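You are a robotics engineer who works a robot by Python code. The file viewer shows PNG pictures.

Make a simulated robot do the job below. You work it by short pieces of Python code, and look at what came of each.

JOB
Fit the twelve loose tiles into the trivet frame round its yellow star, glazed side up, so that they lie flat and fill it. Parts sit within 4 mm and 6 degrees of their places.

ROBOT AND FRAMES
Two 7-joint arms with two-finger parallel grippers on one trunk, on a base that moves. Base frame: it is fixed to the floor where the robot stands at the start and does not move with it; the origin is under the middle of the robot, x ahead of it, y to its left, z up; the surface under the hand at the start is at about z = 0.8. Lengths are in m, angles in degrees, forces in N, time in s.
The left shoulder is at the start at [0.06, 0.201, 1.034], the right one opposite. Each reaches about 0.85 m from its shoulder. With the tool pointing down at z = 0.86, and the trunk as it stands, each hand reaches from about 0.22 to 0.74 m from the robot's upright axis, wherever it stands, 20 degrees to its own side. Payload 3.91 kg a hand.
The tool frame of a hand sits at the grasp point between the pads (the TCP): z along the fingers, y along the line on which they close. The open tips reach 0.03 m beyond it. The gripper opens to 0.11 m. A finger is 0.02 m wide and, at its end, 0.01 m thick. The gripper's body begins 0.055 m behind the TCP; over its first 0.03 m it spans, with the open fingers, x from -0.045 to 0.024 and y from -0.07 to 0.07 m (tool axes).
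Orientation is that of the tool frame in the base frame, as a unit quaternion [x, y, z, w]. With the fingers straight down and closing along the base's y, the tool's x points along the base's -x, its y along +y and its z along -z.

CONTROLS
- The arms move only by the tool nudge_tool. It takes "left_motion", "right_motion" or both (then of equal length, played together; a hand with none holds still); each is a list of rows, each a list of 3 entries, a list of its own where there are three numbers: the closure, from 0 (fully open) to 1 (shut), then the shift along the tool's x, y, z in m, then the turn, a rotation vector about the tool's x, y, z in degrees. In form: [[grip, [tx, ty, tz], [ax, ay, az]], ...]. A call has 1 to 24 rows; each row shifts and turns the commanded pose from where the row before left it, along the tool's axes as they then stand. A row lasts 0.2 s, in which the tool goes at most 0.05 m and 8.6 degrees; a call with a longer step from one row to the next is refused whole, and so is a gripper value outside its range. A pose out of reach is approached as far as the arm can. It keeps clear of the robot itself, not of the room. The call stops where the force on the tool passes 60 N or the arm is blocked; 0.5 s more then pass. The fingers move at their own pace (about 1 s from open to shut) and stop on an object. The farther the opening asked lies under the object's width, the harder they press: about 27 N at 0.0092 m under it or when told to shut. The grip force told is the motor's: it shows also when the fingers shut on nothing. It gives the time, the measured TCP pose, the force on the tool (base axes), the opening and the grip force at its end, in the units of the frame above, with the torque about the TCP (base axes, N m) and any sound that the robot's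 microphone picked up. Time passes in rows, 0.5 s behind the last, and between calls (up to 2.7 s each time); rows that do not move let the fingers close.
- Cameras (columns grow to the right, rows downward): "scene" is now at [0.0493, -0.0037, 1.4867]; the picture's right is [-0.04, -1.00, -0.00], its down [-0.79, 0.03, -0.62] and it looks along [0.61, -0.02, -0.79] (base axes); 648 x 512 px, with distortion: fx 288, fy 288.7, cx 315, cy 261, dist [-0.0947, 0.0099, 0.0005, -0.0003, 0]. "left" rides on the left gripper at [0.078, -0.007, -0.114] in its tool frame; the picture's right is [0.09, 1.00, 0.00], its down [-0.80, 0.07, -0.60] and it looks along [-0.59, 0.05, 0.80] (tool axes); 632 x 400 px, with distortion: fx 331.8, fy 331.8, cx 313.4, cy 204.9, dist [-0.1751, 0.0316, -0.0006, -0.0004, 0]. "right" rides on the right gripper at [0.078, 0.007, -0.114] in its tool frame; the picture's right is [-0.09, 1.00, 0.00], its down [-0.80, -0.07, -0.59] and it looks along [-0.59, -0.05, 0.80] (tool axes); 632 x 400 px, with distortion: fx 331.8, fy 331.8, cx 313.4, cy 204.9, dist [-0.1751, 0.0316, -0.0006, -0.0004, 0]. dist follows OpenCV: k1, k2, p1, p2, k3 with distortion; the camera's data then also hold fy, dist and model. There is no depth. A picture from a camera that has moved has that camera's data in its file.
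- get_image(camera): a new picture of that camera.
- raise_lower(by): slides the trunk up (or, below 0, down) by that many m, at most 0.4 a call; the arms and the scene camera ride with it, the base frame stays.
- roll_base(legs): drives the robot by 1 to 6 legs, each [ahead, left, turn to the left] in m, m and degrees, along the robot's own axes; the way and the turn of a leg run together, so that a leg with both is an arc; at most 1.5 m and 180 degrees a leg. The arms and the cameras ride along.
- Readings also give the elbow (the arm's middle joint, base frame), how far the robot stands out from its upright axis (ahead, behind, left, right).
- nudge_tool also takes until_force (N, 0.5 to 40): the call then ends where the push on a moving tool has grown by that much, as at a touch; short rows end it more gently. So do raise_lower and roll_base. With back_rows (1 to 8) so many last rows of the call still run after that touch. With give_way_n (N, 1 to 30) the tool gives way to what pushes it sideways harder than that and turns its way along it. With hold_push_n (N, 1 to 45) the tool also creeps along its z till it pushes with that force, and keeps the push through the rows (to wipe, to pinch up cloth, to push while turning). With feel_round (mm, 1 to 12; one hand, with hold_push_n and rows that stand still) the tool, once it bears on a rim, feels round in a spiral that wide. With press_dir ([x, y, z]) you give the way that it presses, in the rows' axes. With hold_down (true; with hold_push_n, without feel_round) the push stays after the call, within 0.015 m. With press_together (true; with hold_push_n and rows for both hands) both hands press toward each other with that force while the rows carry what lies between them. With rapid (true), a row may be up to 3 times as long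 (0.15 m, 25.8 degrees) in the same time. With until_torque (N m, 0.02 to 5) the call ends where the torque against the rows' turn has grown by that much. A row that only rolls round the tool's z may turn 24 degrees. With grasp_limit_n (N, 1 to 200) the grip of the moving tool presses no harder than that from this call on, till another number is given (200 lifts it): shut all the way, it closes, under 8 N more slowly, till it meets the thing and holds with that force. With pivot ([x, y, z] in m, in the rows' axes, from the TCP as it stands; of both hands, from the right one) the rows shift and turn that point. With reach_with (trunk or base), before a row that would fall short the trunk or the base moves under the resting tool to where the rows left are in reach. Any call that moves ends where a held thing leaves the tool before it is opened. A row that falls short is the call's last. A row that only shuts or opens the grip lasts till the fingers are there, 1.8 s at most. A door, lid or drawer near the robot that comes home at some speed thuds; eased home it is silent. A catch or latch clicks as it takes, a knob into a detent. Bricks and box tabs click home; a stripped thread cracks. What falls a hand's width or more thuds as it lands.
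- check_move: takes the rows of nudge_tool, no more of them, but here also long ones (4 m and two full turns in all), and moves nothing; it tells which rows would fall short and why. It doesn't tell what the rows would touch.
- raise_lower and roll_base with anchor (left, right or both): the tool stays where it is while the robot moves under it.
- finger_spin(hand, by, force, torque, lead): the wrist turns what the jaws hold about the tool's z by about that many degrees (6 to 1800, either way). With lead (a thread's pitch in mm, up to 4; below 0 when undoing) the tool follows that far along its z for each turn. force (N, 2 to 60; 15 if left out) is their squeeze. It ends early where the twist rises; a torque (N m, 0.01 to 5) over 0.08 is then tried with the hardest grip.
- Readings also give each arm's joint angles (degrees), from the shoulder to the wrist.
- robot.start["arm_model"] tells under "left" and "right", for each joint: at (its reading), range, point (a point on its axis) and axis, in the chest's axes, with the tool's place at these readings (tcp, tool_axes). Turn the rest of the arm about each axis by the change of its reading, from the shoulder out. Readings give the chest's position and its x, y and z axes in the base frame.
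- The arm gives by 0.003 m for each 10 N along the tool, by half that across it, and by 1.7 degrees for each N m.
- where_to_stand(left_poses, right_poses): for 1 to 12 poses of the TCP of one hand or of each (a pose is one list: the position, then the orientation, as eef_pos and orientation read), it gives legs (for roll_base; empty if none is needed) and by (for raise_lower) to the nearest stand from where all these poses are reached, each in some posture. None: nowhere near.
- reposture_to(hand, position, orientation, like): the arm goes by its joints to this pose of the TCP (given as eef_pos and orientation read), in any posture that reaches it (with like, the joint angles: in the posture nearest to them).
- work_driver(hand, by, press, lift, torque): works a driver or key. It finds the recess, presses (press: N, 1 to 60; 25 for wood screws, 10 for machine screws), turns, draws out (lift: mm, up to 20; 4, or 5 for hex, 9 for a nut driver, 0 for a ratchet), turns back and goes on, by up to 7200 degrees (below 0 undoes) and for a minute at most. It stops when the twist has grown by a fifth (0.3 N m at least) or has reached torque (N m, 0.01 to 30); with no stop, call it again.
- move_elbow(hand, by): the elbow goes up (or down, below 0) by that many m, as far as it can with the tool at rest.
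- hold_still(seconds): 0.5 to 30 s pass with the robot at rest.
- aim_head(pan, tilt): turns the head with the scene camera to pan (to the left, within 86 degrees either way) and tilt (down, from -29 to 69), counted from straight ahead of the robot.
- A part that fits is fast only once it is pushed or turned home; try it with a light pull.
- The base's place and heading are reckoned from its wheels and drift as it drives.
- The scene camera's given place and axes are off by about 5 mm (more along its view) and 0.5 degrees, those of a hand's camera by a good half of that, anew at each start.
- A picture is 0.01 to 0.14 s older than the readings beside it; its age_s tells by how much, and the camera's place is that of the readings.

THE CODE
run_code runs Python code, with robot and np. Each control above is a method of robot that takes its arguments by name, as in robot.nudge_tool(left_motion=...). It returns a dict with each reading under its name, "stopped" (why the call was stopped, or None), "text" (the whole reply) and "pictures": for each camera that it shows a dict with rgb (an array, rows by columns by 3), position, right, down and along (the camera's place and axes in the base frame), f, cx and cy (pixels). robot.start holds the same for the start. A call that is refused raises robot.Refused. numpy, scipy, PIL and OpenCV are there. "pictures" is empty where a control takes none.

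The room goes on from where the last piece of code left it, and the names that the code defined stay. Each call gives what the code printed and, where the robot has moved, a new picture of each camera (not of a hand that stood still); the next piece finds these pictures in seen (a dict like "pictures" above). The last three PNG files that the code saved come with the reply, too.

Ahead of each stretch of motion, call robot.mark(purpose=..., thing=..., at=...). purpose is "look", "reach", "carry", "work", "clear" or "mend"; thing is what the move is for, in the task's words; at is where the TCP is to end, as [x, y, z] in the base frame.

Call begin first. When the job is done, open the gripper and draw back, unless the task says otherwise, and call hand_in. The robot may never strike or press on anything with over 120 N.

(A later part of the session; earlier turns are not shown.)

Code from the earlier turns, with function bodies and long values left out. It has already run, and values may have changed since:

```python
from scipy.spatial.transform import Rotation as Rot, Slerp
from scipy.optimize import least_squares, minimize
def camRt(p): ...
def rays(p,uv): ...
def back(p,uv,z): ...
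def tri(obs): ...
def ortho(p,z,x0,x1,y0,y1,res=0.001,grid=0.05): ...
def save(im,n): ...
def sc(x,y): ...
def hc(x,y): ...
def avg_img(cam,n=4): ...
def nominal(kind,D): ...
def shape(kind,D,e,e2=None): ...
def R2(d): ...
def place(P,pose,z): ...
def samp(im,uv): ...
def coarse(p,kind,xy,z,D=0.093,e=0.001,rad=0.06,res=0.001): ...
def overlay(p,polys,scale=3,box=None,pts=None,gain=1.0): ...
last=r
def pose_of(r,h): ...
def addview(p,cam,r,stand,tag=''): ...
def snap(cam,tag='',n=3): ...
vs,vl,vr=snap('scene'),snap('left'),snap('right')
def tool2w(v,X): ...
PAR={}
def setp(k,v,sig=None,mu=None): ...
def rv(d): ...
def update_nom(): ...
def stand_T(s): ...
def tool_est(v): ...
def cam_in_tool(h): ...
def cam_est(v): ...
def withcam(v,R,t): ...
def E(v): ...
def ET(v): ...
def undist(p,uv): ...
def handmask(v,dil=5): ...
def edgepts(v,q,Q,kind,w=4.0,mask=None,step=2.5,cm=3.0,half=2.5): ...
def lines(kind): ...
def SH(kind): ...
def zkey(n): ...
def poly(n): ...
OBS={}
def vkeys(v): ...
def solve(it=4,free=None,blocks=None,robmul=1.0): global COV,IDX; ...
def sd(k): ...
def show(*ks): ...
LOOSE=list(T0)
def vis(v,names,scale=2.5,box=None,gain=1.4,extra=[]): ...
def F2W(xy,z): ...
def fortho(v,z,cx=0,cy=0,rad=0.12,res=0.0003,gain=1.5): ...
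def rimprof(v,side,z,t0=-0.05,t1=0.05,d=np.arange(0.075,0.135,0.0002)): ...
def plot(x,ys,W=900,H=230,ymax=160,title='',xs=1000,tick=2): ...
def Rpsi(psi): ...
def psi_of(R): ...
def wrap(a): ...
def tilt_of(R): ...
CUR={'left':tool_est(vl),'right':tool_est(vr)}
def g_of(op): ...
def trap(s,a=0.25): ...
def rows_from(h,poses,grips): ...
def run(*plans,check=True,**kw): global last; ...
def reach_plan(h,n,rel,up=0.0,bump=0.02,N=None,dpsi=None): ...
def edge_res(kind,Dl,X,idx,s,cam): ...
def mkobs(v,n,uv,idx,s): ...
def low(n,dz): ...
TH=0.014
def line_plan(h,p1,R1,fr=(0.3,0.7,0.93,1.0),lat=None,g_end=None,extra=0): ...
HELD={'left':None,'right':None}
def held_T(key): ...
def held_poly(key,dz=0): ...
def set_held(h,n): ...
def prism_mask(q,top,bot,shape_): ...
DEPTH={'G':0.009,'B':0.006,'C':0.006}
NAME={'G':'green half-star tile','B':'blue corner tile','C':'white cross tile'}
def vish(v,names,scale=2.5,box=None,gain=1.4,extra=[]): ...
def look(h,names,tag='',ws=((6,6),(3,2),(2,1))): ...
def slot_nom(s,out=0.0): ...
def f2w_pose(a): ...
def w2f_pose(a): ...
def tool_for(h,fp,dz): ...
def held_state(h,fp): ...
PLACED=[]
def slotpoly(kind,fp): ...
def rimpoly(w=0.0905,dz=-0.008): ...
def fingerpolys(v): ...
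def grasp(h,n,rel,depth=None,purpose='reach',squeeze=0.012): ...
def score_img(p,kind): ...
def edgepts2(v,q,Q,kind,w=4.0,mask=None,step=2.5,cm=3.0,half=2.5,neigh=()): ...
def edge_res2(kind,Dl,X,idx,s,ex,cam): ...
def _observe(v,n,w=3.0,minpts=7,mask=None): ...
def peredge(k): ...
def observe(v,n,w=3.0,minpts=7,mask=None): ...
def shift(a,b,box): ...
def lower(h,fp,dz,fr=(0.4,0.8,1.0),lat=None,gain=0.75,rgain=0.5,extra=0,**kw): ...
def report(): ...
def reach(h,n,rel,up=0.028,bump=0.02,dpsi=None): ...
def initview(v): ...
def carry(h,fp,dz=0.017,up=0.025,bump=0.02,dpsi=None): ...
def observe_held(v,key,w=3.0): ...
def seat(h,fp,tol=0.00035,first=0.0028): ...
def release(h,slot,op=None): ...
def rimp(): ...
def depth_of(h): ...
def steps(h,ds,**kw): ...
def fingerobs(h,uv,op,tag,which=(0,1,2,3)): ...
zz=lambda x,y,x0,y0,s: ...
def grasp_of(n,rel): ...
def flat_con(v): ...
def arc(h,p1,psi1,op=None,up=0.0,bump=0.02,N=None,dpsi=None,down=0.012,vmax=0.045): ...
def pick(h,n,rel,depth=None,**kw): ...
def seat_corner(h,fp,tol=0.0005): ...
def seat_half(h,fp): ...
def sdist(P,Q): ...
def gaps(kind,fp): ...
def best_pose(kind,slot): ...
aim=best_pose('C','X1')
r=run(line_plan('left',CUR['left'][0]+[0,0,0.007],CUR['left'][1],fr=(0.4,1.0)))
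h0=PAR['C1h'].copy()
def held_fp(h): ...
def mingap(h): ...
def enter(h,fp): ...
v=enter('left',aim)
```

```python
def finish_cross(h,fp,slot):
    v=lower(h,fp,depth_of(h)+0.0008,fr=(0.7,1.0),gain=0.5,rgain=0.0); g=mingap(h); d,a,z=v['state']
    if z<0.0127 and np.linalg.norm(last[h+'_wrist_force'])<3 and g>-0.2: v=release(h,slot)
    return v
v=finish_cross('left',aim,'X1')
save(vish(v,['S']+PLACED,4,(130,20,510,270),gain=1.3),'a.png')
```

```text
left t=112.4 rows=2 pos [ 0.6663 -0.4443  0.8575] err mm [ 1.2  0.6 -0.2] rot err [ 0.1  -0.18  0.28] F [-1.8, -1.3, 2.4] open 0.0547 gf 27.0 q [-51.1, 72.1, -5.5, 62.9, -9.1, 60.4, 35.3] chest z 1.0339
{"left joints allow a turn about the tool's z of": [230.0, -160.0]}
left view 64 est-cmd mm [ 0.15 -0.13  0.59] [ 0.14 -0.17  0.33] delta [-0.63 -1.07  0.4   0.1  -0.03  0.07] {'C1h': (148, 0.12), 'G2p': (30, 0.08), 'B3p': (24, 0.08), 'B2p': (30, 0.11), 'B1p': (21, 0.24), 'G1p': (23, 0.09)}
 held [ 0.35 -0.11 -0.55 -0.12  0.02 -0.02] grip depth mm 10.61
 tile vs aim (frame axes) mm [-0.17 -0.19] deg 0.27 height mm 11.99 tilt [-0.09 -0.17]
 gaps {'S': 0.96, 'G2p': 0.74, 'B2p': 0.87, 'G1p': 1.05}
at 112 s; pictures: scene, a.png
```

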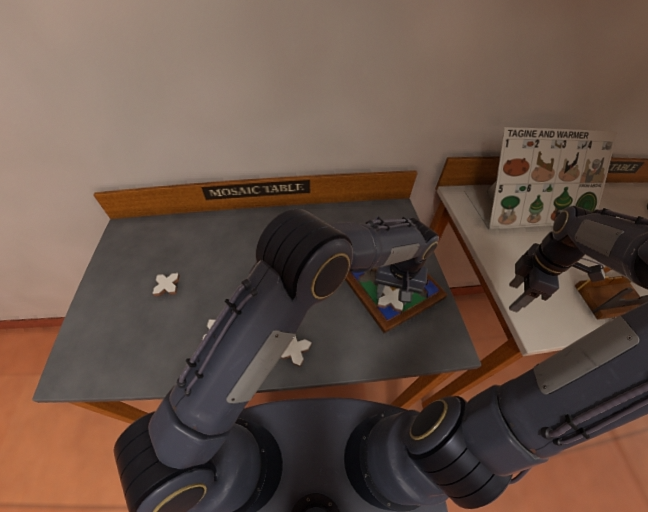

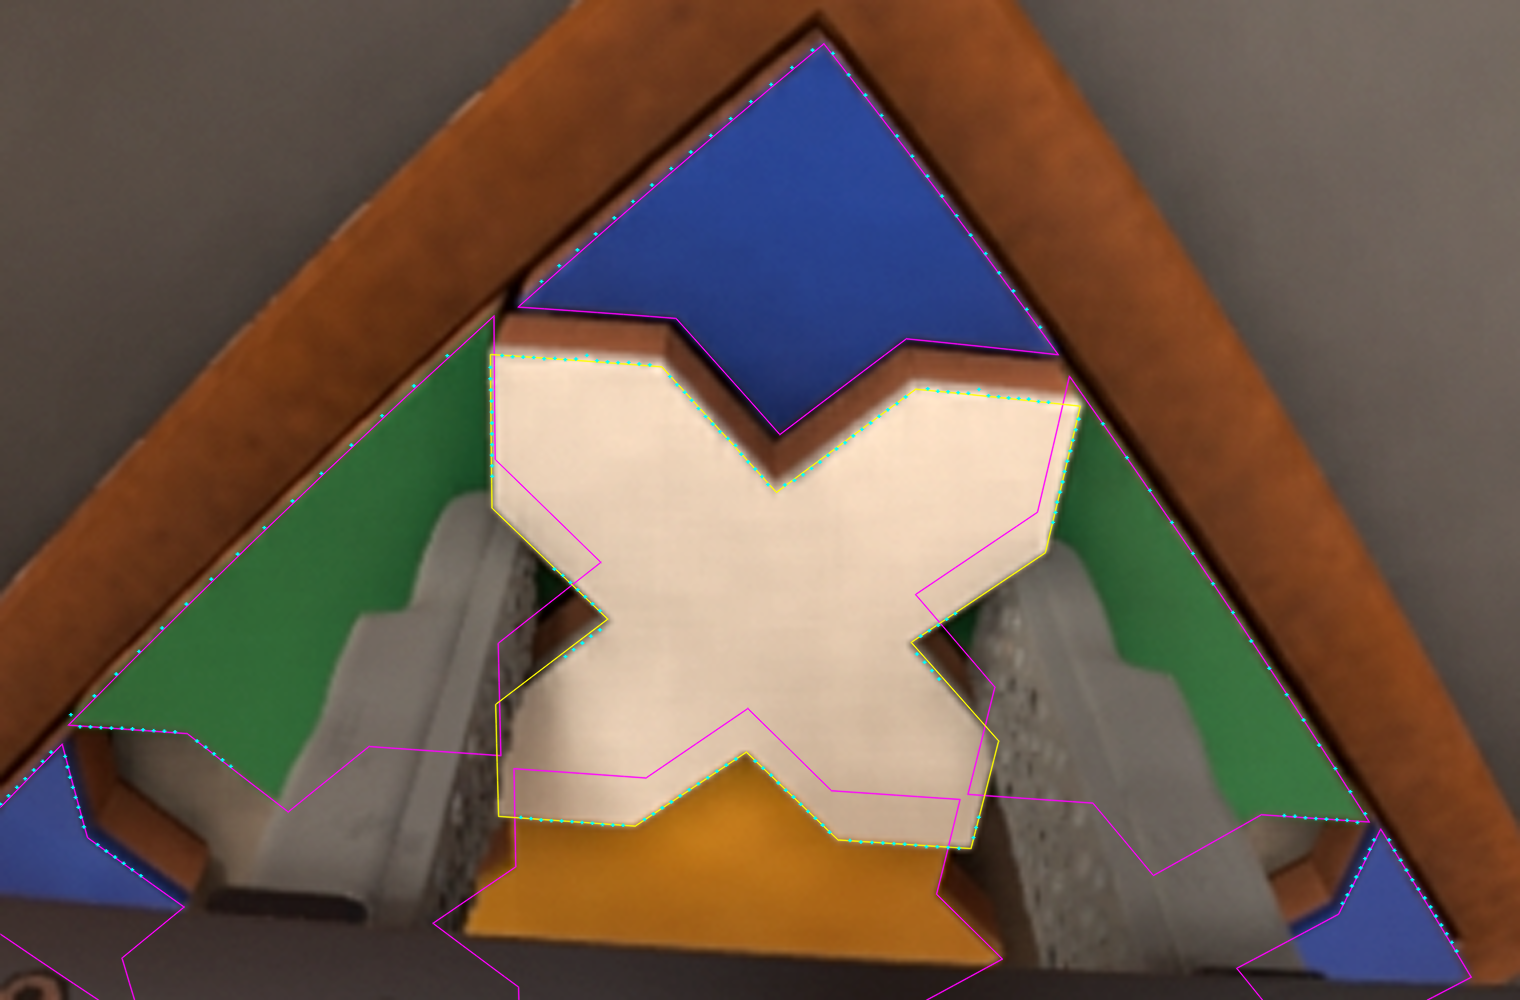

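```python
print(last['left_ft_torque'])
r=steps('left',[(0,0,1.0),(0,0,0)])
v=look('left',['S','R']+PLACED,'lower',ws=((5,5),(3,2),(2,1))); d,a,z=held_state('left',aim); g=mingap('left')
if z<0.0133 and r['left_wrist_force'][2]<0.6 and g>0.2: v=release('left','X1')
save(vish(v,['S']+PLACED,4,(130,20,510,270),gain=1.3),'a.png')
```

```text
[0.05, 0.03, 0.04]
left t=112.9 rows=2 pos [ 0.6663 -0.4441  0.8575] err mm [ 1.1  1.  -1.7] rot err [-0.05 -0.01 -0.16] F [0.2, -0.1, 0.5] open 0.0547 gf 27.8 q [-51.1, 72.1, -5.4, 62.9, -9.1, 60.4, 35.3] chest z 1.0338
{"left joints allow a turn about the tool's z of": [230.0, -160.0]}
left view 65 est-cmd mm [ 0.04  0.24 -1.15] [ 0.01  0.03 -0.11] delta [-0.59 -1.    0.28  0.1  -0.02  0.03] {'C1h': (149, 0.12), 'G2p': (30, 0.08), 'B3p': (24, 0.05), 'B2p': (30, 0.09), 'B1p': (21, 0.15), 'G1p': (22, 0.1)}
 held [ 0.37 -0.11 -0.58 -0.12  0.01 -0.01] grip depth mm 10.65
 tile vs aim (frame axes) mm [-0.02 -0.03] deg 0.16 height mm 11.87 tilt [-0.07 -0.18]
 gaps {'S': 1.08, 'G2p': 0.94, 'B2p': 1.05, 'G1p': 0.94}
left t=113.7 rows=1 pos [ 0.6662 -0.444   0.8577] err mm [ 0.9  0.8 -0.4] rot err [-0.06 -0.04 -0.05] F [-0.3, 0.0, 0.1] open 0.0656 gf 0.0 q [-51.1, 72.1, -5.4, 62.9, -9.1, 60.5, 35.2] chest z 1.0338
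{'left_mean force': [-0.3, 0.01, -0.08], 'right_mean force': [0.03, 0.36, 0.07], "left joints allow a turn about the tool's z of": [230.0, -160.0]}
left view 66 est-cmd mm [0.02 0.25 0.04] [-0.02  0.12 -0.02] delta [-0.52 -0.84  0.12  0.06  0.04  0.02] {'S': (23, 0.17), 'G2p': (35, 0.14), 'B3p': (19, 0.09), 'B2p': (87, 0.1), 'B1p': (16, 0.16), 'G1p': (31, 0.07), 'C1p': (111, 0.09)}
  G2p H2 off mm [-1.32  0.17] deg 0.17
  G3p H0 off mm [-0.02 -0.67] deg -0.07
  B3p Q2 off mm [ 0.13 -1.13] deg 0.18
  B2p Q1 off mm [-0.41  0.53] deg 0.06
  B1p Q0 off mm [0.18 0.53] deg -0.27
  G1p H1 off mm [ 0.09 -0.04] deg -0.24
  C1p X1 off mm [-0.05  0.16] deg -0.0
at 114 s; pictures: scene, left, a.png
```

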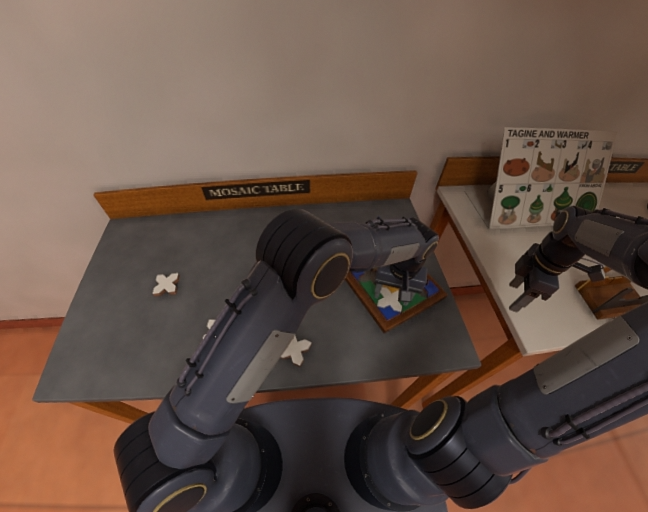

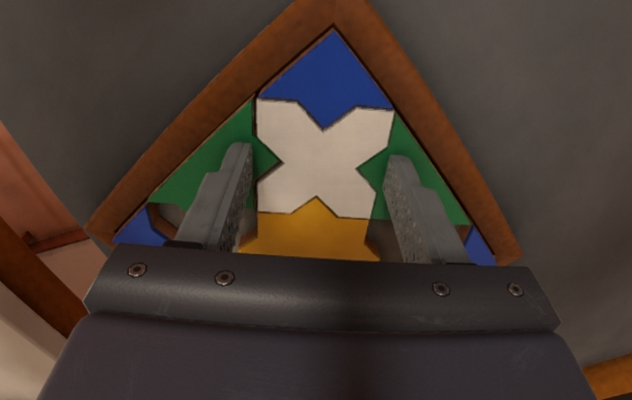

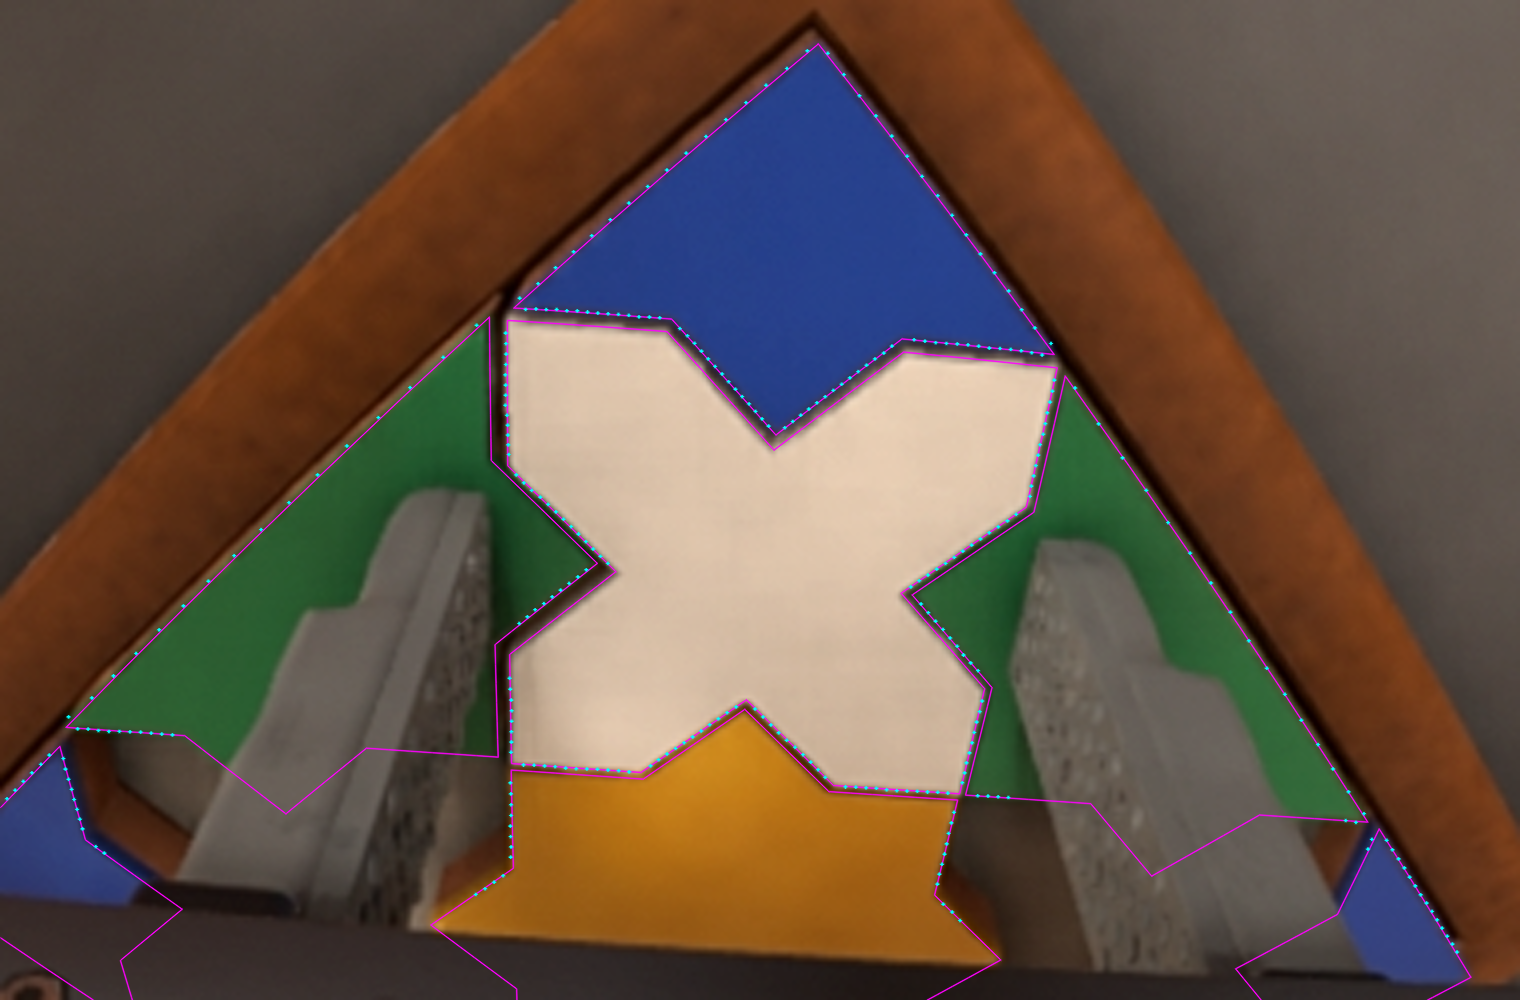

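```python
DEPTH['C']=0.0092
pick('left','C2',-45,up=0.018)
aim=best_pose('C','X0')
v=carry('left',aim,dz=0.019)
save(vish(v,['S']+PLACED,2.5,gain=1.4),'a.png'); report()
```

```text
left t=119.3 rows=23 pos [0.5697 0.1781 0.8654] err mm [ 0.6 -1.  -1.3] rot err [-0.27 -0.4   0.1 ] F [-0.4, 0.6, -0.6] open 0.0757 gf 0.1 q [10.9, 39.3, -17.3, 82.5, -8.9, 51.3, -13.7] chest z 1.0337
{"left joints allow a turn about the tool's z of": [180.0, -230.0]}
left view 67 est-cmd mm [ 0.3   0.83 -1.27] [-0.21 -0.3   0.23] delta [-0.27  1.36 -0.19  0.03  0.06  0.05] {'C2': (176, 0.13)}
offset at hover [0.3 0.9] 0.3
left t=121.5 rows=5 pos [0.5691 0.178  0.8357] err mm [-0. -1. -0.] rot err [ 0.07  0.25 -0.19] F [-0.5, 0.4, 0.1] open 0.0548 gf 27.2 q [10.8, 42.9, -19.0, 82.8, -7.6, 47.8, -14.9] chest z 1.0335
{"left joints allow a turn about the tool's z of": [180.0, -230.0]}
left view 68 est-cmd mm [-0.34 -0.55 -0.37] [ 0.1   0.25 -0.28] delta [0. 0. 0. 0. 0. 0.] {'C2h': (151, 0.11)}
 held [ 0.42 -0.08 -0.03  0.34 -0.33  0.11] grip depth mm 9.23
X0 best offset [ 0.17 -0.09 -0.1 ] {'S': 0.93, 'G3p': 0.87, 'B1p': 0.92, 'G1p': 0.88, 'C1p': 1.64}
left t=127.0 rows=23 pos [ 0.7325 -0.3835  0.8673] err mm [0.  0.5 0.7] rot err [-0.23 -0.11  0.01] F [-0.6, -0.4, -0.6] open 0.0546 gf 27.0 q [-43.1, 74.4, -7.2, 52.1, -8.7, 66.6, 25.7] chest z 1.0339
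{"left joints allow a turn about the tool's z of": [210.0, -160.0]}
left view 69 est-cmd mm [0.21 0.39 0.64] [-0.28 -0.19 -0.07] delta [ 0.36  0.01 -0.34 -0.02 -0.07  0.  ] {'C2h': (147, 0.1), 'S': (69, 0.23), 'R': (12, 0.35), 'G2p': (51, 0.3), 'B3p': (63, 0.09), 'B1p': (17, 0.06), 'G1p': (85, 0.17), 'C1p': (91, 0.21)}
 held [ 0.44 -0.08 -0.12  0.23 -0.24  0.06] grip depth mm 9.32
 tile vs aim (frame axes) mm [ 0.41 -0.12] deg -0.04 height mm 19.69 tilt [-0.42  0.53]
  G2p H2 off mm [-1.29  0.12] deg 0.16
  G3p H0 off mm [-0.04 -0.66] deg -0.06
  B3p Q2 off mm [ 0.15 -1.17] deg 0.14
  B2p Q1 off mm [-0.39  0.5 ] deg 0.06
  B1p Q0 off mm [0.17 0.51] deg -0.26
  G1p H1 off mm [ 0.09 -0.08] deg -0.3
  C1p X1 off mm [0.02 0.13] deg 0.04
at 127 s; pictures: scene, left, b.png, a.png
```

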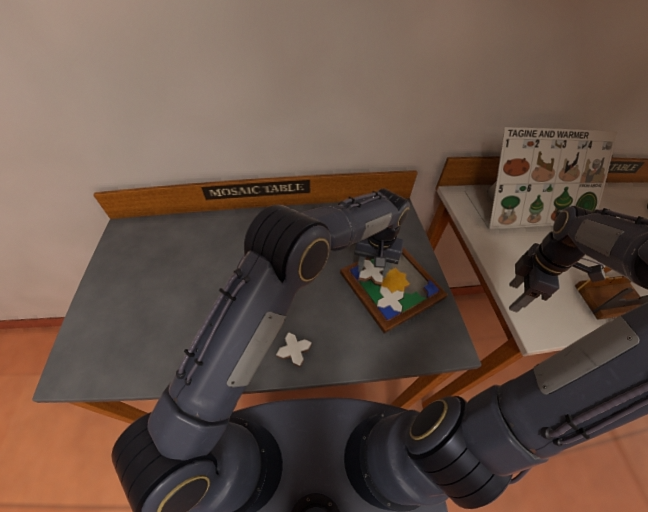

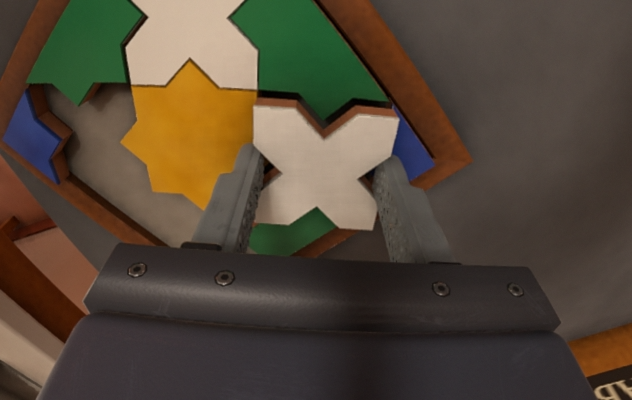

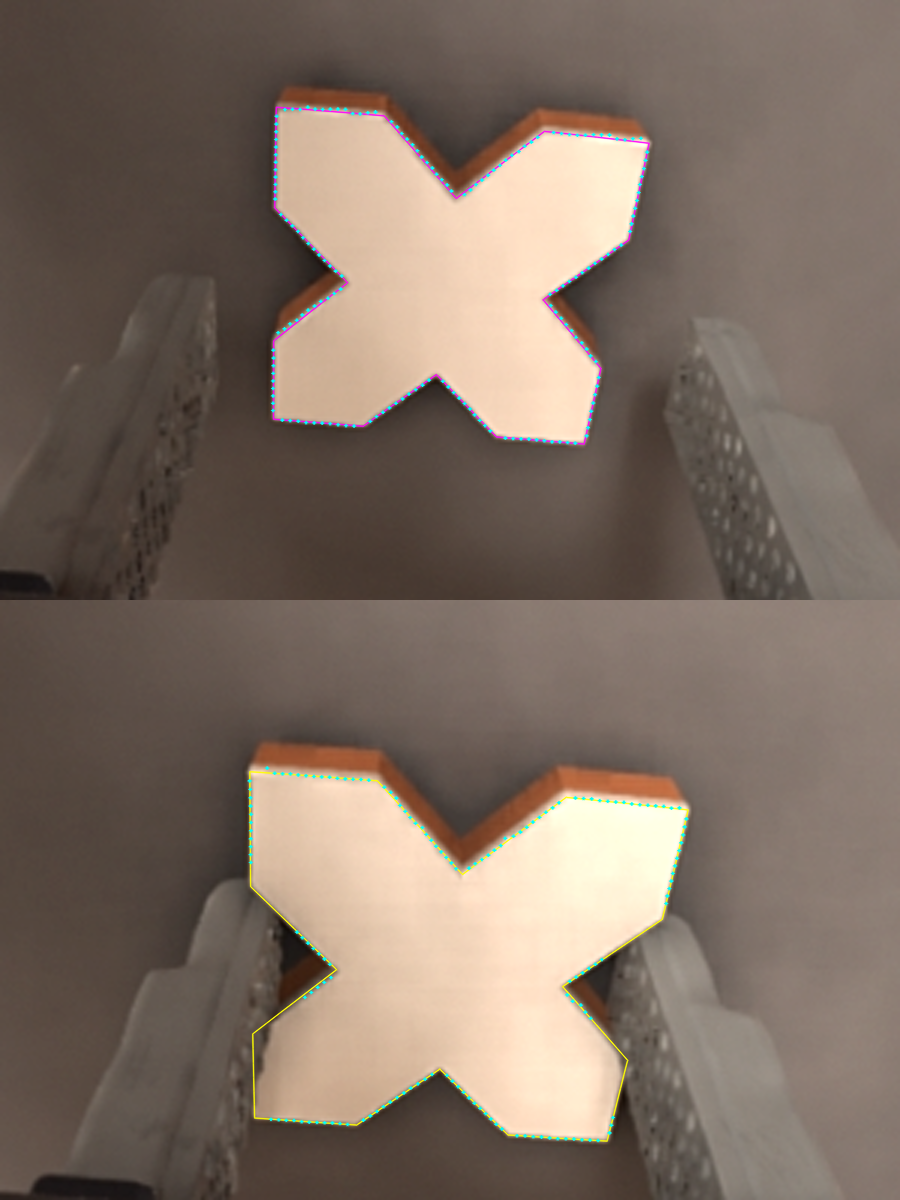

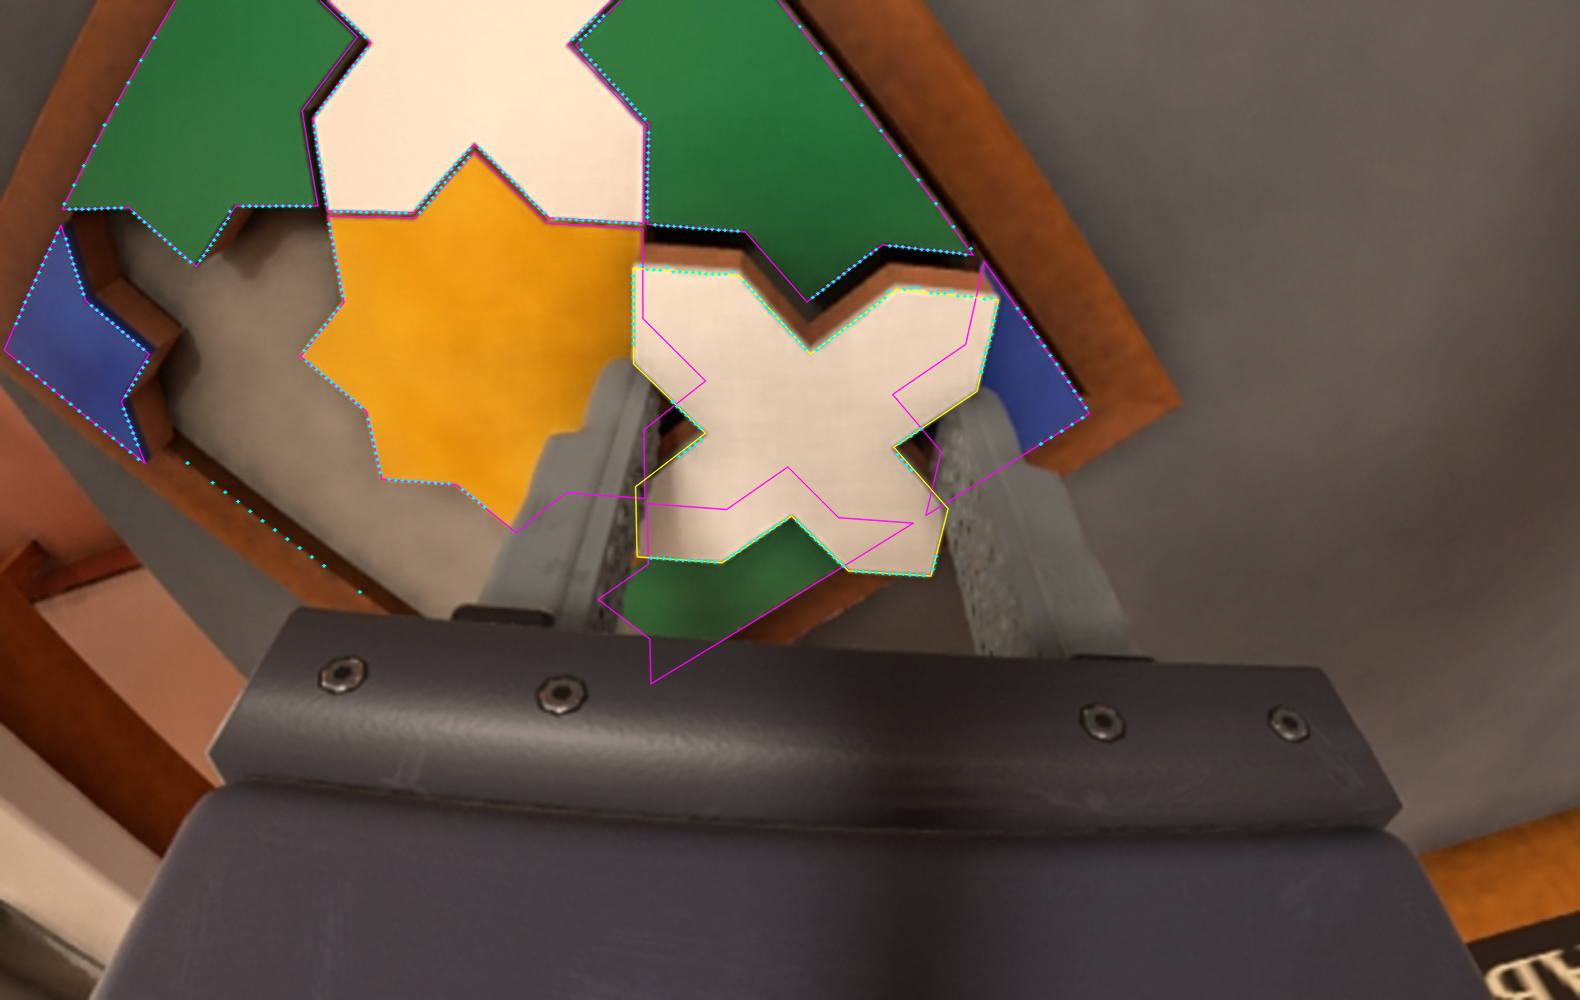

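```python
def rekey(n,vid,sig=0.0004):
    for k in [k for k in OBS if k[1]==n and k[0]<vid]: OBS.pop(k)
    a=w2f_pose(PAR[n]).copy()
    OBS[(-1,n)]=dict(f=lambda:(w2f_pose(PAR[n])-a)/[sig,sig,sig*1000],keys=[n,'S'],sig=1,rob=3)
for n in('G1p','G2p'): rekey(n,66)
solve(3); report(); CUR['left']=tool_est(v); aim=best_pose('C','X0'); held_state('left',aim)
def enter(h,fp):
    v=lower(h,fp,0.0155,fr=(0.45,0.85,1.0),lat=(0.8,1,1),gain=0.8,rgain=0.75,extra=1)
    if mingap(h)<-0.1: v=lower(h,fp,0.0150,fr=(1.0,),gain=0.6,rgain=0.4,extra=1); mingap(h)
    v=lower(h,fp,depth_of(h)+0.002,fr=(0.12,0.55,1.0),lat=(1,1,1),gain=0.55,rgain=0.4,extra=1); g=mingap(h)
    d,a,z=v['state']; F=last[h+'_wrist_force']
    v['ok']=z<0.0127 and F[2]<1.0 and np.linalg.norm(F)<2.5 and g>-0.1
    print(last[h+'_ft_torque']); return v
v=enter('left',aim)
if v['ok']: v=release('left','X0')
save(vish(v,['S']+PLACED,3.2,(0,0,510,270),gain=1.3),'a.png')
```

```text
G2p H2 off mm [-1.3  -0.29] deg 0.15
  G3p H0 off mm [-0.05 -0.67] deg -0.04
  B3p Q2 off mm [ 0.23 -1.31] deg 0.16
  B2p Q1 off mm [-0.37  0.44] deg 0.1
  B1p Q0 off mm [0.13 0.53] deg -0.24
  G1p H1 off mm [ 0.11 -0.2 ] deg -0.37
  C1p X1 off mm [0.07 0.01] deg 0.07
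X0 best offset [ 0.19 -0.2  -0.12] {'S': 0.83, 'G3p': 0.81, 'B1p': 0.85, 'G1p': 0.77, 'C1p': 1.54}
 tile vs aim (frame axes) mm [ 0.46 -0.1 ] deg 0.02 height mm 19.65 tilt [-0.33  0.54]
left t=127.9 rows=4 pos [ 0.7331 -0.3841  0.8636] err mm [ 0.5 -0.1  0.5] rot err [ 0.12 -0.04 -0.16] F [0.8, 0.0, -1.3] open 0.0546 gf 27.1 q [-43.2, 75.2, -7.4, 51.4, -8.9, 67.0, 25.9] chest z 1.0339
{"left joints allow a turn about the tool's z of": [210.0, -160.0]}
left view 70 est-cmd mm [ 0.59 -0.54  0.36] [ 0.13 -0.   -0.01] delta [ 0.41 -0.24 -0.31  0.01  0.06 -0.02] {'C2h': (148, 0.1), 'S': (71, 0.08), 'R': (11, 0.36), 'G2p': (54, 0.12), 'B3p': (57, 0.07), 'B1p': (18, 0.06), 'G1p': (46, 0.12), 'C1p': (94, 0.23)}
 held [ 0.43 -0.08 -0.13  0.23 -0.21  0.03] grip depth mm 9.33
 tile vs aim (frame axes) mm [ 0.2  -0.79] deg 0.01 height mm 15.9 tilt [-0.05 -0.  ]
 gaps {'S': 0.03, 'G3p': 0.43, 'B1p': 0.65, 'G1p': 1.32, 'C1p': 1.94}
left t=128.8 rows=4 pos [ 0.7323 -0.3833  0.8589] err mm [-0.5  1.   0. ] rot err [-0.01 -0.06 -0.15] F [0.1, -0.6, 0.5] open 0.0546 gf 26.8 q [-43.1, 75.5, -7.4, 51.7, -8.9, 66.4, 25.9] chest z 1.0339
{"left joints allow a turn about the tool's z of": [210.0, -160.0]}
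left view 71 est-cmd mm [ 0.04  0.05 -0.36] [-0.05  0.01 -0.03] delta [ 0.79  0.1   0.11 -0.07  0.04  0.01] {'C2h': (148, 0.11), 'S': (74, 0.04), 'R': (11, 0.38), 'G2p': (54, 0.09), 'B3p': (52, 0.06), 'B1p': (17, 0.15), 'G1p': (46, 0.08), 'C1p': (96, 0.18)}
 held [ 0.43 -0.09 -0.16  0.23 -0.19  0.02] grip depth mm 9.36
 tile vs aim (frame axes) mm [ 0.13 -0.37] deg -0.02 height mm 11.01 tilt [0.   0.04]
 gaps {'S': 0.46, 'G3p': 0.69, 'B1p': 0.72, 'G1p': 1.1, 'C1p': 1.67}
[-0.04, -0.04, 0.0]
left t=129.6 rows=1 pos [ 0.7324 -0.3832  0.859 ] err mm [-0.5  1.   0.5] rot err [ 0.04  0.05 -0.12] F [0.5, 0.5, -0.7] open 0.0657 gf 0.0 q [-43.0, 75.5, -7.4, 51.6, -8.9, 66.5, 25.8] chest z 1.0339
{'left_mean force': [0.05, 0.18, 0.08], 'right_mean force': [-0.2, 0.07, -0.17], "left joints allow a turn about the tool's z of": [210.0, -160.0]}
left view 72 est-cmd mm [ 0.1   0.13 -0.1 ] [-0.05  0.15 -0.  ] delta [ 0.82  0.1  -0.1  -0.12  0.1   0.  ] {'S': (79, 0.07), 'R': (12, 0.3), 'G2p': (54, 0.11), 'G3p': (20, 0.11), 'B3p': (52, 0.05), 'B1p': (29, 0.23), 'G1p': (104, 0.06), 'C1p': (97, 0.19), 'C2p': (109, 0.1)}
  G2p H2 off mm [-1.29 -0.41] deg 0.08
  G3p H0 off mm [-0.06 -0.68] deg -0.03
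  B3p Q2 off mm [ 0.22 -1.33] deg 0.17
  B2p Q1 off mm [-0.32  0.42] deg 0.07
  B1p Q0 off mm [0.14 0.45] deg -0.27
  G1p H1 off mm [ 0.11 -0.21] deg -0.36
  C1p X1 off mm [ 0.16 -0.05] deg 0.06
  C2p X0 off mm [ 0.21 -0.5 ] deg -0.44
at 130 s; pictures: scene, left, a.png
```

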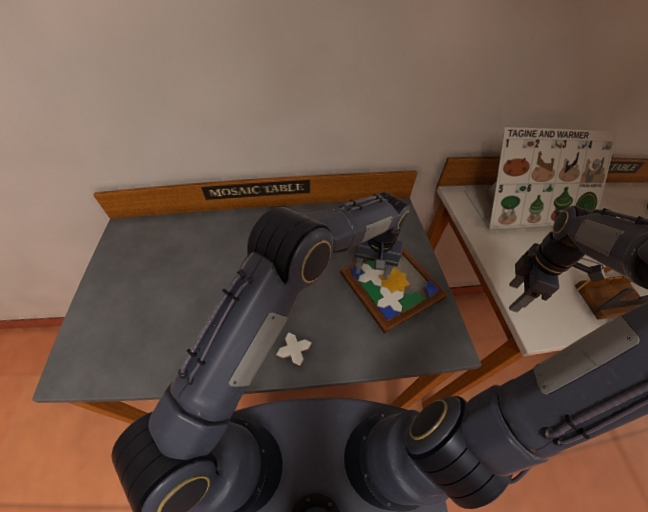

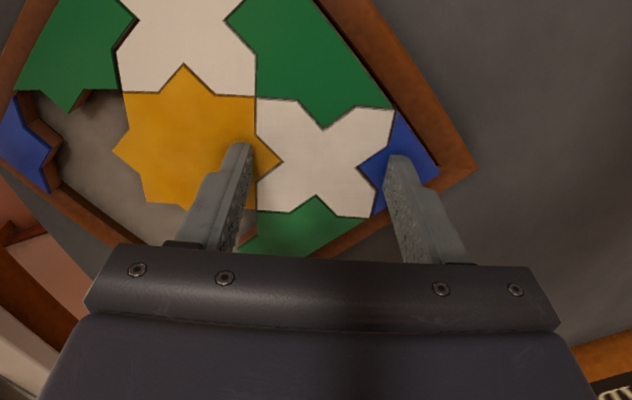

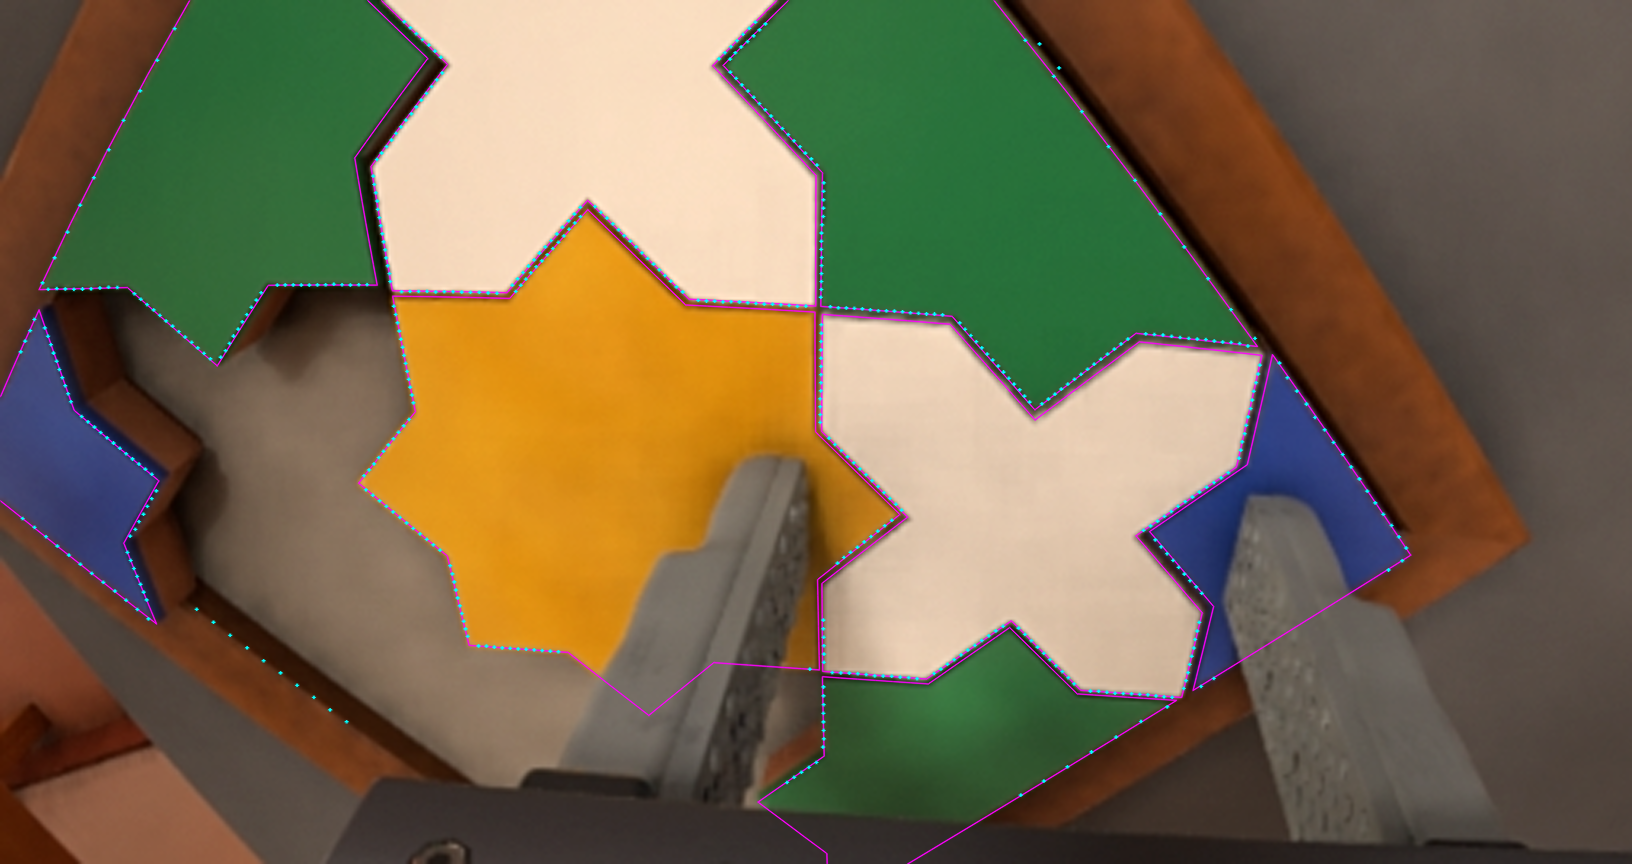

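```python
q=E(vs)
out=back(q,[(200,422),(215,418),(240,408),(270,401),(300,398),(330,398),(360,401),(390,406),(418,413)],0.80)[:,:2]
out2=back(q,[(200,422),(215,418),(240,408),(270,401),(300,398),(330,398),(360,401),(390,406),(418,413)],0.84)[:,:2]
edge=back(q,[(170,398),(300,387.5),(478,368)],0.80)[:,:2]
c=np.array([0.1976,-0.3484]); t=edge[2]-edge[0]; t/=np.linalg.norm(t); n=np.array([-t[1],t[0]]); print(np.degrees(np.arctan2(n[1],n[0])),(edge-c)@n)
print(((out-c)@R2(16.3)).round(3))
for d in(0,8,10,12,14):
    sh=c+R2(16.3+d)@[0.0585+0.001,-0.2015]
    print(d,'clear',round(((edge[1]-c)@n-((out-c)@R2(d).T@n).max())*1000),round(((edge[1]-c)@n-((out2-c)@R2(d).T@n).max())*1000),{k:round(float(np.linalg.norm(grasp_of(*k)[0]-sh)),3) for k in(('G4',90),('B4',180),('B4',270),('C3',45))})
show('G4','B4','C3','C4')
print(robot.where_to_stand(right_poses=[[*grasp_of('B4',180)[0],0.835,*Rot.from_matrix(Rpsi(61)).as_quat()]])['text'])
```

```text
19.17118383493543 [0.2115888  0.21442457 0.2115888 ]
[[ 0.145  0.239]
 [ 0.153  0.207]
 [ 0.173  0.154]
 [ 0.187  0.088]
 [ 0.191  0.021]
 [ 0.188 -0.046]
 [ 0.178 -0.113]
 [ 0.164 -0.178]
 [ 0.145 -0.238]]
0 clear 23 31 {('G4', 90): 0.641, ('B4', 180): 0.657, ('B4', 270): 0.67, ('C3', 45): 0.519}
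8 clear 23 32 {('G4', 90): 0.613, ('B4', 180): 0.631, ('B4', 270): 0.644, ('C3', 45): 0.495}
10 clear 22 31 {('G4', 90): 0.606, ('B4', 180): 0.625, ('B4', 270): 0.637, ('C3', 45): 0.489}
12 clear 21 29 {('G4', 90): 0.599, ('B4', 180): 0.619, ('B4', 270): 0.631, ('C3', 45): 0.483}
14 clear 18 27 {('G4', 90): 0.592, ('B4', 180): 0.613, ('B4', 270): 0.625, ('C3', 45): 0.476}
G4 [  0.87907  -0.28615 290.38317] +- [0.00047 0.00034 0.28679]
B4 [  0.95221  -0.36121 242.48807] +- [0.00075 0.00037 0.51376]
C3 [ 0.47157 -0.03158 52.96895] +- [0.00022 0.00021 0.07939]
C4 [ 0.47939 -0.23112 33.99548] +- [0.0002  0.00021 0.11788]
legs: [[0.15, 0.075, 0.0]]
by: 0.1
at 130 s; pictures: scene
```

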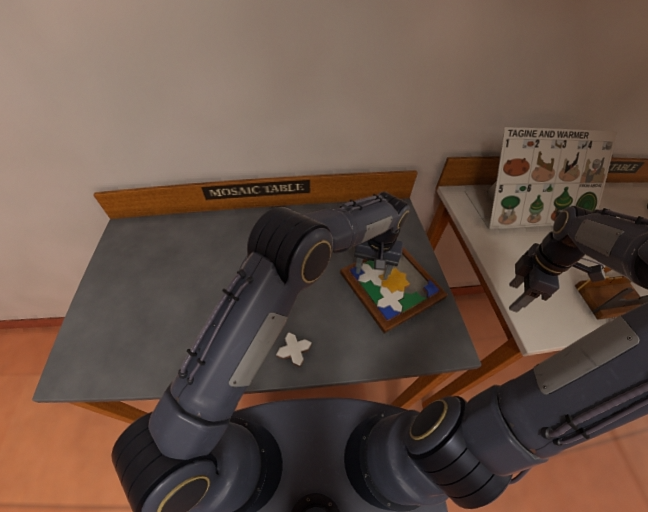

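```python
robot.mark(purpose='clear',thing='trivet frame',at=[0.49,0.17,0.98])
r=run(arc('left',[0.49,0.17,0.98],20,0.11,up=0.018,bump=0.0,down=0)); assert not r['stopped']
c=np.array(last['robot x, y, heading'][:2]); pe=c+R2(12)@(CUR['right'][0][:2]-c)
xy,psi=grasp_of('G4',90)
robot.mark(purpose='reach',thing=NAME['G'],at=[float(xy[0]),float(xy[1]),0.833])
r=robot.roll_base(legs=[[0,0,12]]); last=r; print(r['text'])
STAND=2; setp('st2',np.zeros(3),[.005,.005,.6])
vs2=snap('scene'); initview(vs2)
vs2['mask']=handmask(vs2)
for w in(3,2):
    for n in LOOSE: observe(vs2,n,w)
    solve(2,free=['st2','v%d'%vs2['id']])
show('st2')
Rs,ts=stand_T(2)
for h in('left','right'):
    p,R=pose_of(r,h); CUR[h]=(Rs@p+ts,Rs@R)
```

```text
left t=134.9 rows=21 pos [0.4874 0.1673 0.9811] err mm [-2.6 -2.7  1.1] rot err [ 0.49 -0.15  0.15] F [0.3, 0.3, -0.2] open 0.1096 gf 0.0 q [2.2, 18.0, -25.6, 93.4, -11.8, 61.3, -17.5] chest z 1.0324
{"left joints allow a turn about the tool's z of": [160.0, -250.0]}
time: 136.1
left_eef_pos: [0.3723, 0.2164, 0.9824]
left_orientation: [-0.277, 0.961, 0.005, 0.003]
left_wrist_force: [0.6, -0.3, 1.2]
left_ft_torque: [-0.01, -0.02, 0.02]
left_opening: 0.1096
left_grasp_force: 0.0
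left_joint angles: [2.2, 17.9, -25.6, 93.4, -11.8, 61.2, -17.6]
left_elbow: [0.1925, 0.0055, 1.3327]
right_eef_pos: [0.746, -0.6115, 0.9478]
right_orientation: [0.722, -0.692, -0.003, 0.0]
right_wrist_force: [1.1, 0.3, 0.0]
right_ft_torque: [-0.04, 0.03, 0.0]
right_opening: 0.0597
right_grasp_force: 0.1
right_joint angles: [44.5, 14.9, 8.3, 96.9, -21.2, 58.0, -91.0]
right_elbow: [0.4824, -0.6197, 1.3208]
trunk travel left (down, up): [-0.478, 0.112]
robot x, y, heading: [0.198, -0.3517, 28.4]
stands out: [0.473, 0.287, 0.487, 0.583]
chest position: [0.2011, -0.3511, 1.0324]
chest axes: [[0.8798, 0.4754, -0.0014], [-0.4754, 0.8798, 0.0004], [0.0014, 0.0004, 1.0]]
head pan, tilt: [-2.2, 51.9]
st2 [-0.00034  0.00039 -0.05038] +- [0.00116 0.0014  0.09643]
at 136 s; pictures: scene, right, left
```

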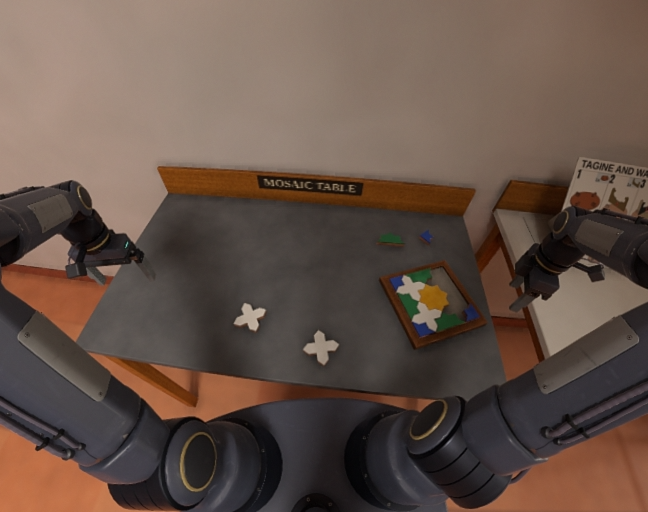

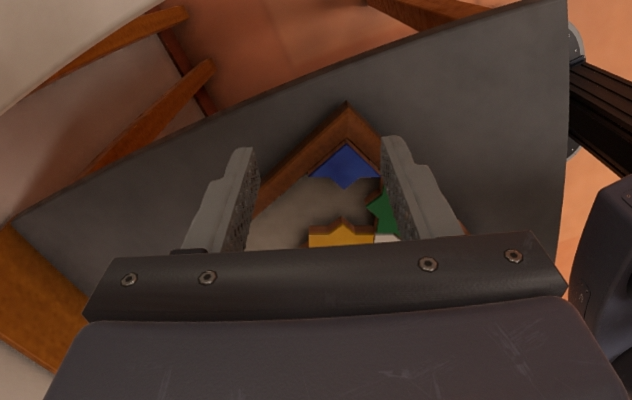

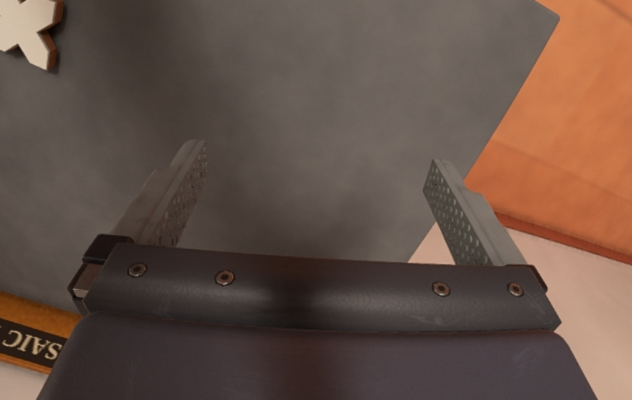

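```python
v=look('right',['S','R']+PLACED,'after turn'); show('st2')
DEPTH.update(B=0.0105,G=0.0118)
pick('right','B4',180,up=0.0,bump=0.01)
aim=slot_nom('Q3',0.0004)
v=carry('right',aim,dz=0.018,up=0.03,bump=0.01)
save(vish(v,['S']+PLACED,2.5,extra=[rimp()],gain=1.5),'a.png'); report()
```

```text
right view 74 est-cmd mm [ 0.98 -1.47  0.07] [ 0.04 -0.    0.12] delta [ 0.04 -0.63  0.26  0.03 -0.01  0.06] {'S': (18, 0.28), 'R': (14, 0.11), 'G2p': (18, 0.17), 'B3p': (50, 0.06)}
st2 [ 0.00012 -0.0011   0.03914] +- [0.00078 0.00082 0.08166]
right t=139.6 rows=12 pos [ 0.9548 -0.3898  0.8678] err mm [0.3 0.8 1.1] rot err [ 0.1   0.06 -0.03] F [-1.4, -0.6, -0.4] open 0.0477 gf 0.0 q [17.0, 62.9, 4.1, 36.4, -23.6, 76.2, -44.8] chest z 1.033
{"right joints allow a turn about the tool's z of": [230.0, -130.0]}
right view 75 est-cmd mm [2.02 0.85 0.83] [ 0.08 -0.09  0.1 ] delta [ 1.03 -0.29 -0.54 -0.01 -0.03  0.03] {'B4': (56, 0.11), 'G4': (25, 0.04)}
offset at hover [2.  0.9] 0.46
right t=141.6 rows=5 pos [ 0.954  -0.3915  0.8341] err mm [-0.6 -0.8 -0.3] rot err [-0.06  0.1  -0.07] F [-0.3, 0.3, 0.4] open 0.0298 gf 27.4 q [17.9, 64.9, 3.6, 38.2, -23.7, 72.4, -43.9] chest z 1.033
{"right joints allow a turn about the tool's z of": [230.0, -130.0]}
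right view 76 est-cmd mm [-0.42  1.   -0.07] [-0.11  0.06 -0.03] delta [ 0.26  0.92  0.38  0.01  0.01 -0.01] {'B4h': (26, 0.08), 'G4': (11, 0.03)}
 held [ 0.22  0.28  0.4  -0.04  0.33 -0.64] grip depth mm 10.07
right t=145.9 rows=20 pos [ 0.8281 -0.4447  0.8645] err mm [-0.2  1.2  0.2] rot err [-0.06  0.15 -0.17] F [-0.4, 0.5, -0.4] open 0.0298 gf 26.8 q [6.9, 39.9, -19.0, 83.9, -8.7, 50.9, 60.4] chest z 1.0327
{"right joints allow a turn about the tool's z of": [150.0, -260.0]}
right view 77 est-cmd mm [-0.59  1.01 -0.05] [-0.16  0.21 -0.11] delta [-0.34 -0.01 -0.33  0.02 -0.02  0.03] {'B4h': (34, 0.08), 'S': (123, 0.25), 'R': (14, 0.22), 'G2p': (42, 0.36), 'G3p': (75, 0.18), 'B3p': (67, 0.09), 'C2p': (21, 0.29)}
 held [-0.04  0.01  0.79  0.02 -0.04 -0.07] grip depth mm 9.66
 tile vs aim (frame axes) mm [0.13 0.73] deg -0.11 height mm 17.15 tilt [0.2 0.2]
  G2p H2 off mm [-1.36 -0.39] deg 0.05
  G3p H0 off mm [-0.02 -0.7 ] deg 0.01
  B3p Q2 off mm [ 0.16 -1.28] deg 0.14
  B2p Q1 off mm [-0.34  0.46] deg 0.06
  B1p Q0 off mm [0.17 0.46] deg -0.28
  G1p H1 off mm [ 0.13 -0.16] deg -0.37
  C1p X1 off mm [0.15 0.  ] deg 0.04
  C2p X0 off mm [ 0.2  -0.41] deg -0.46
at 146 s; pictures: scene, right, b.png, a.png
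```

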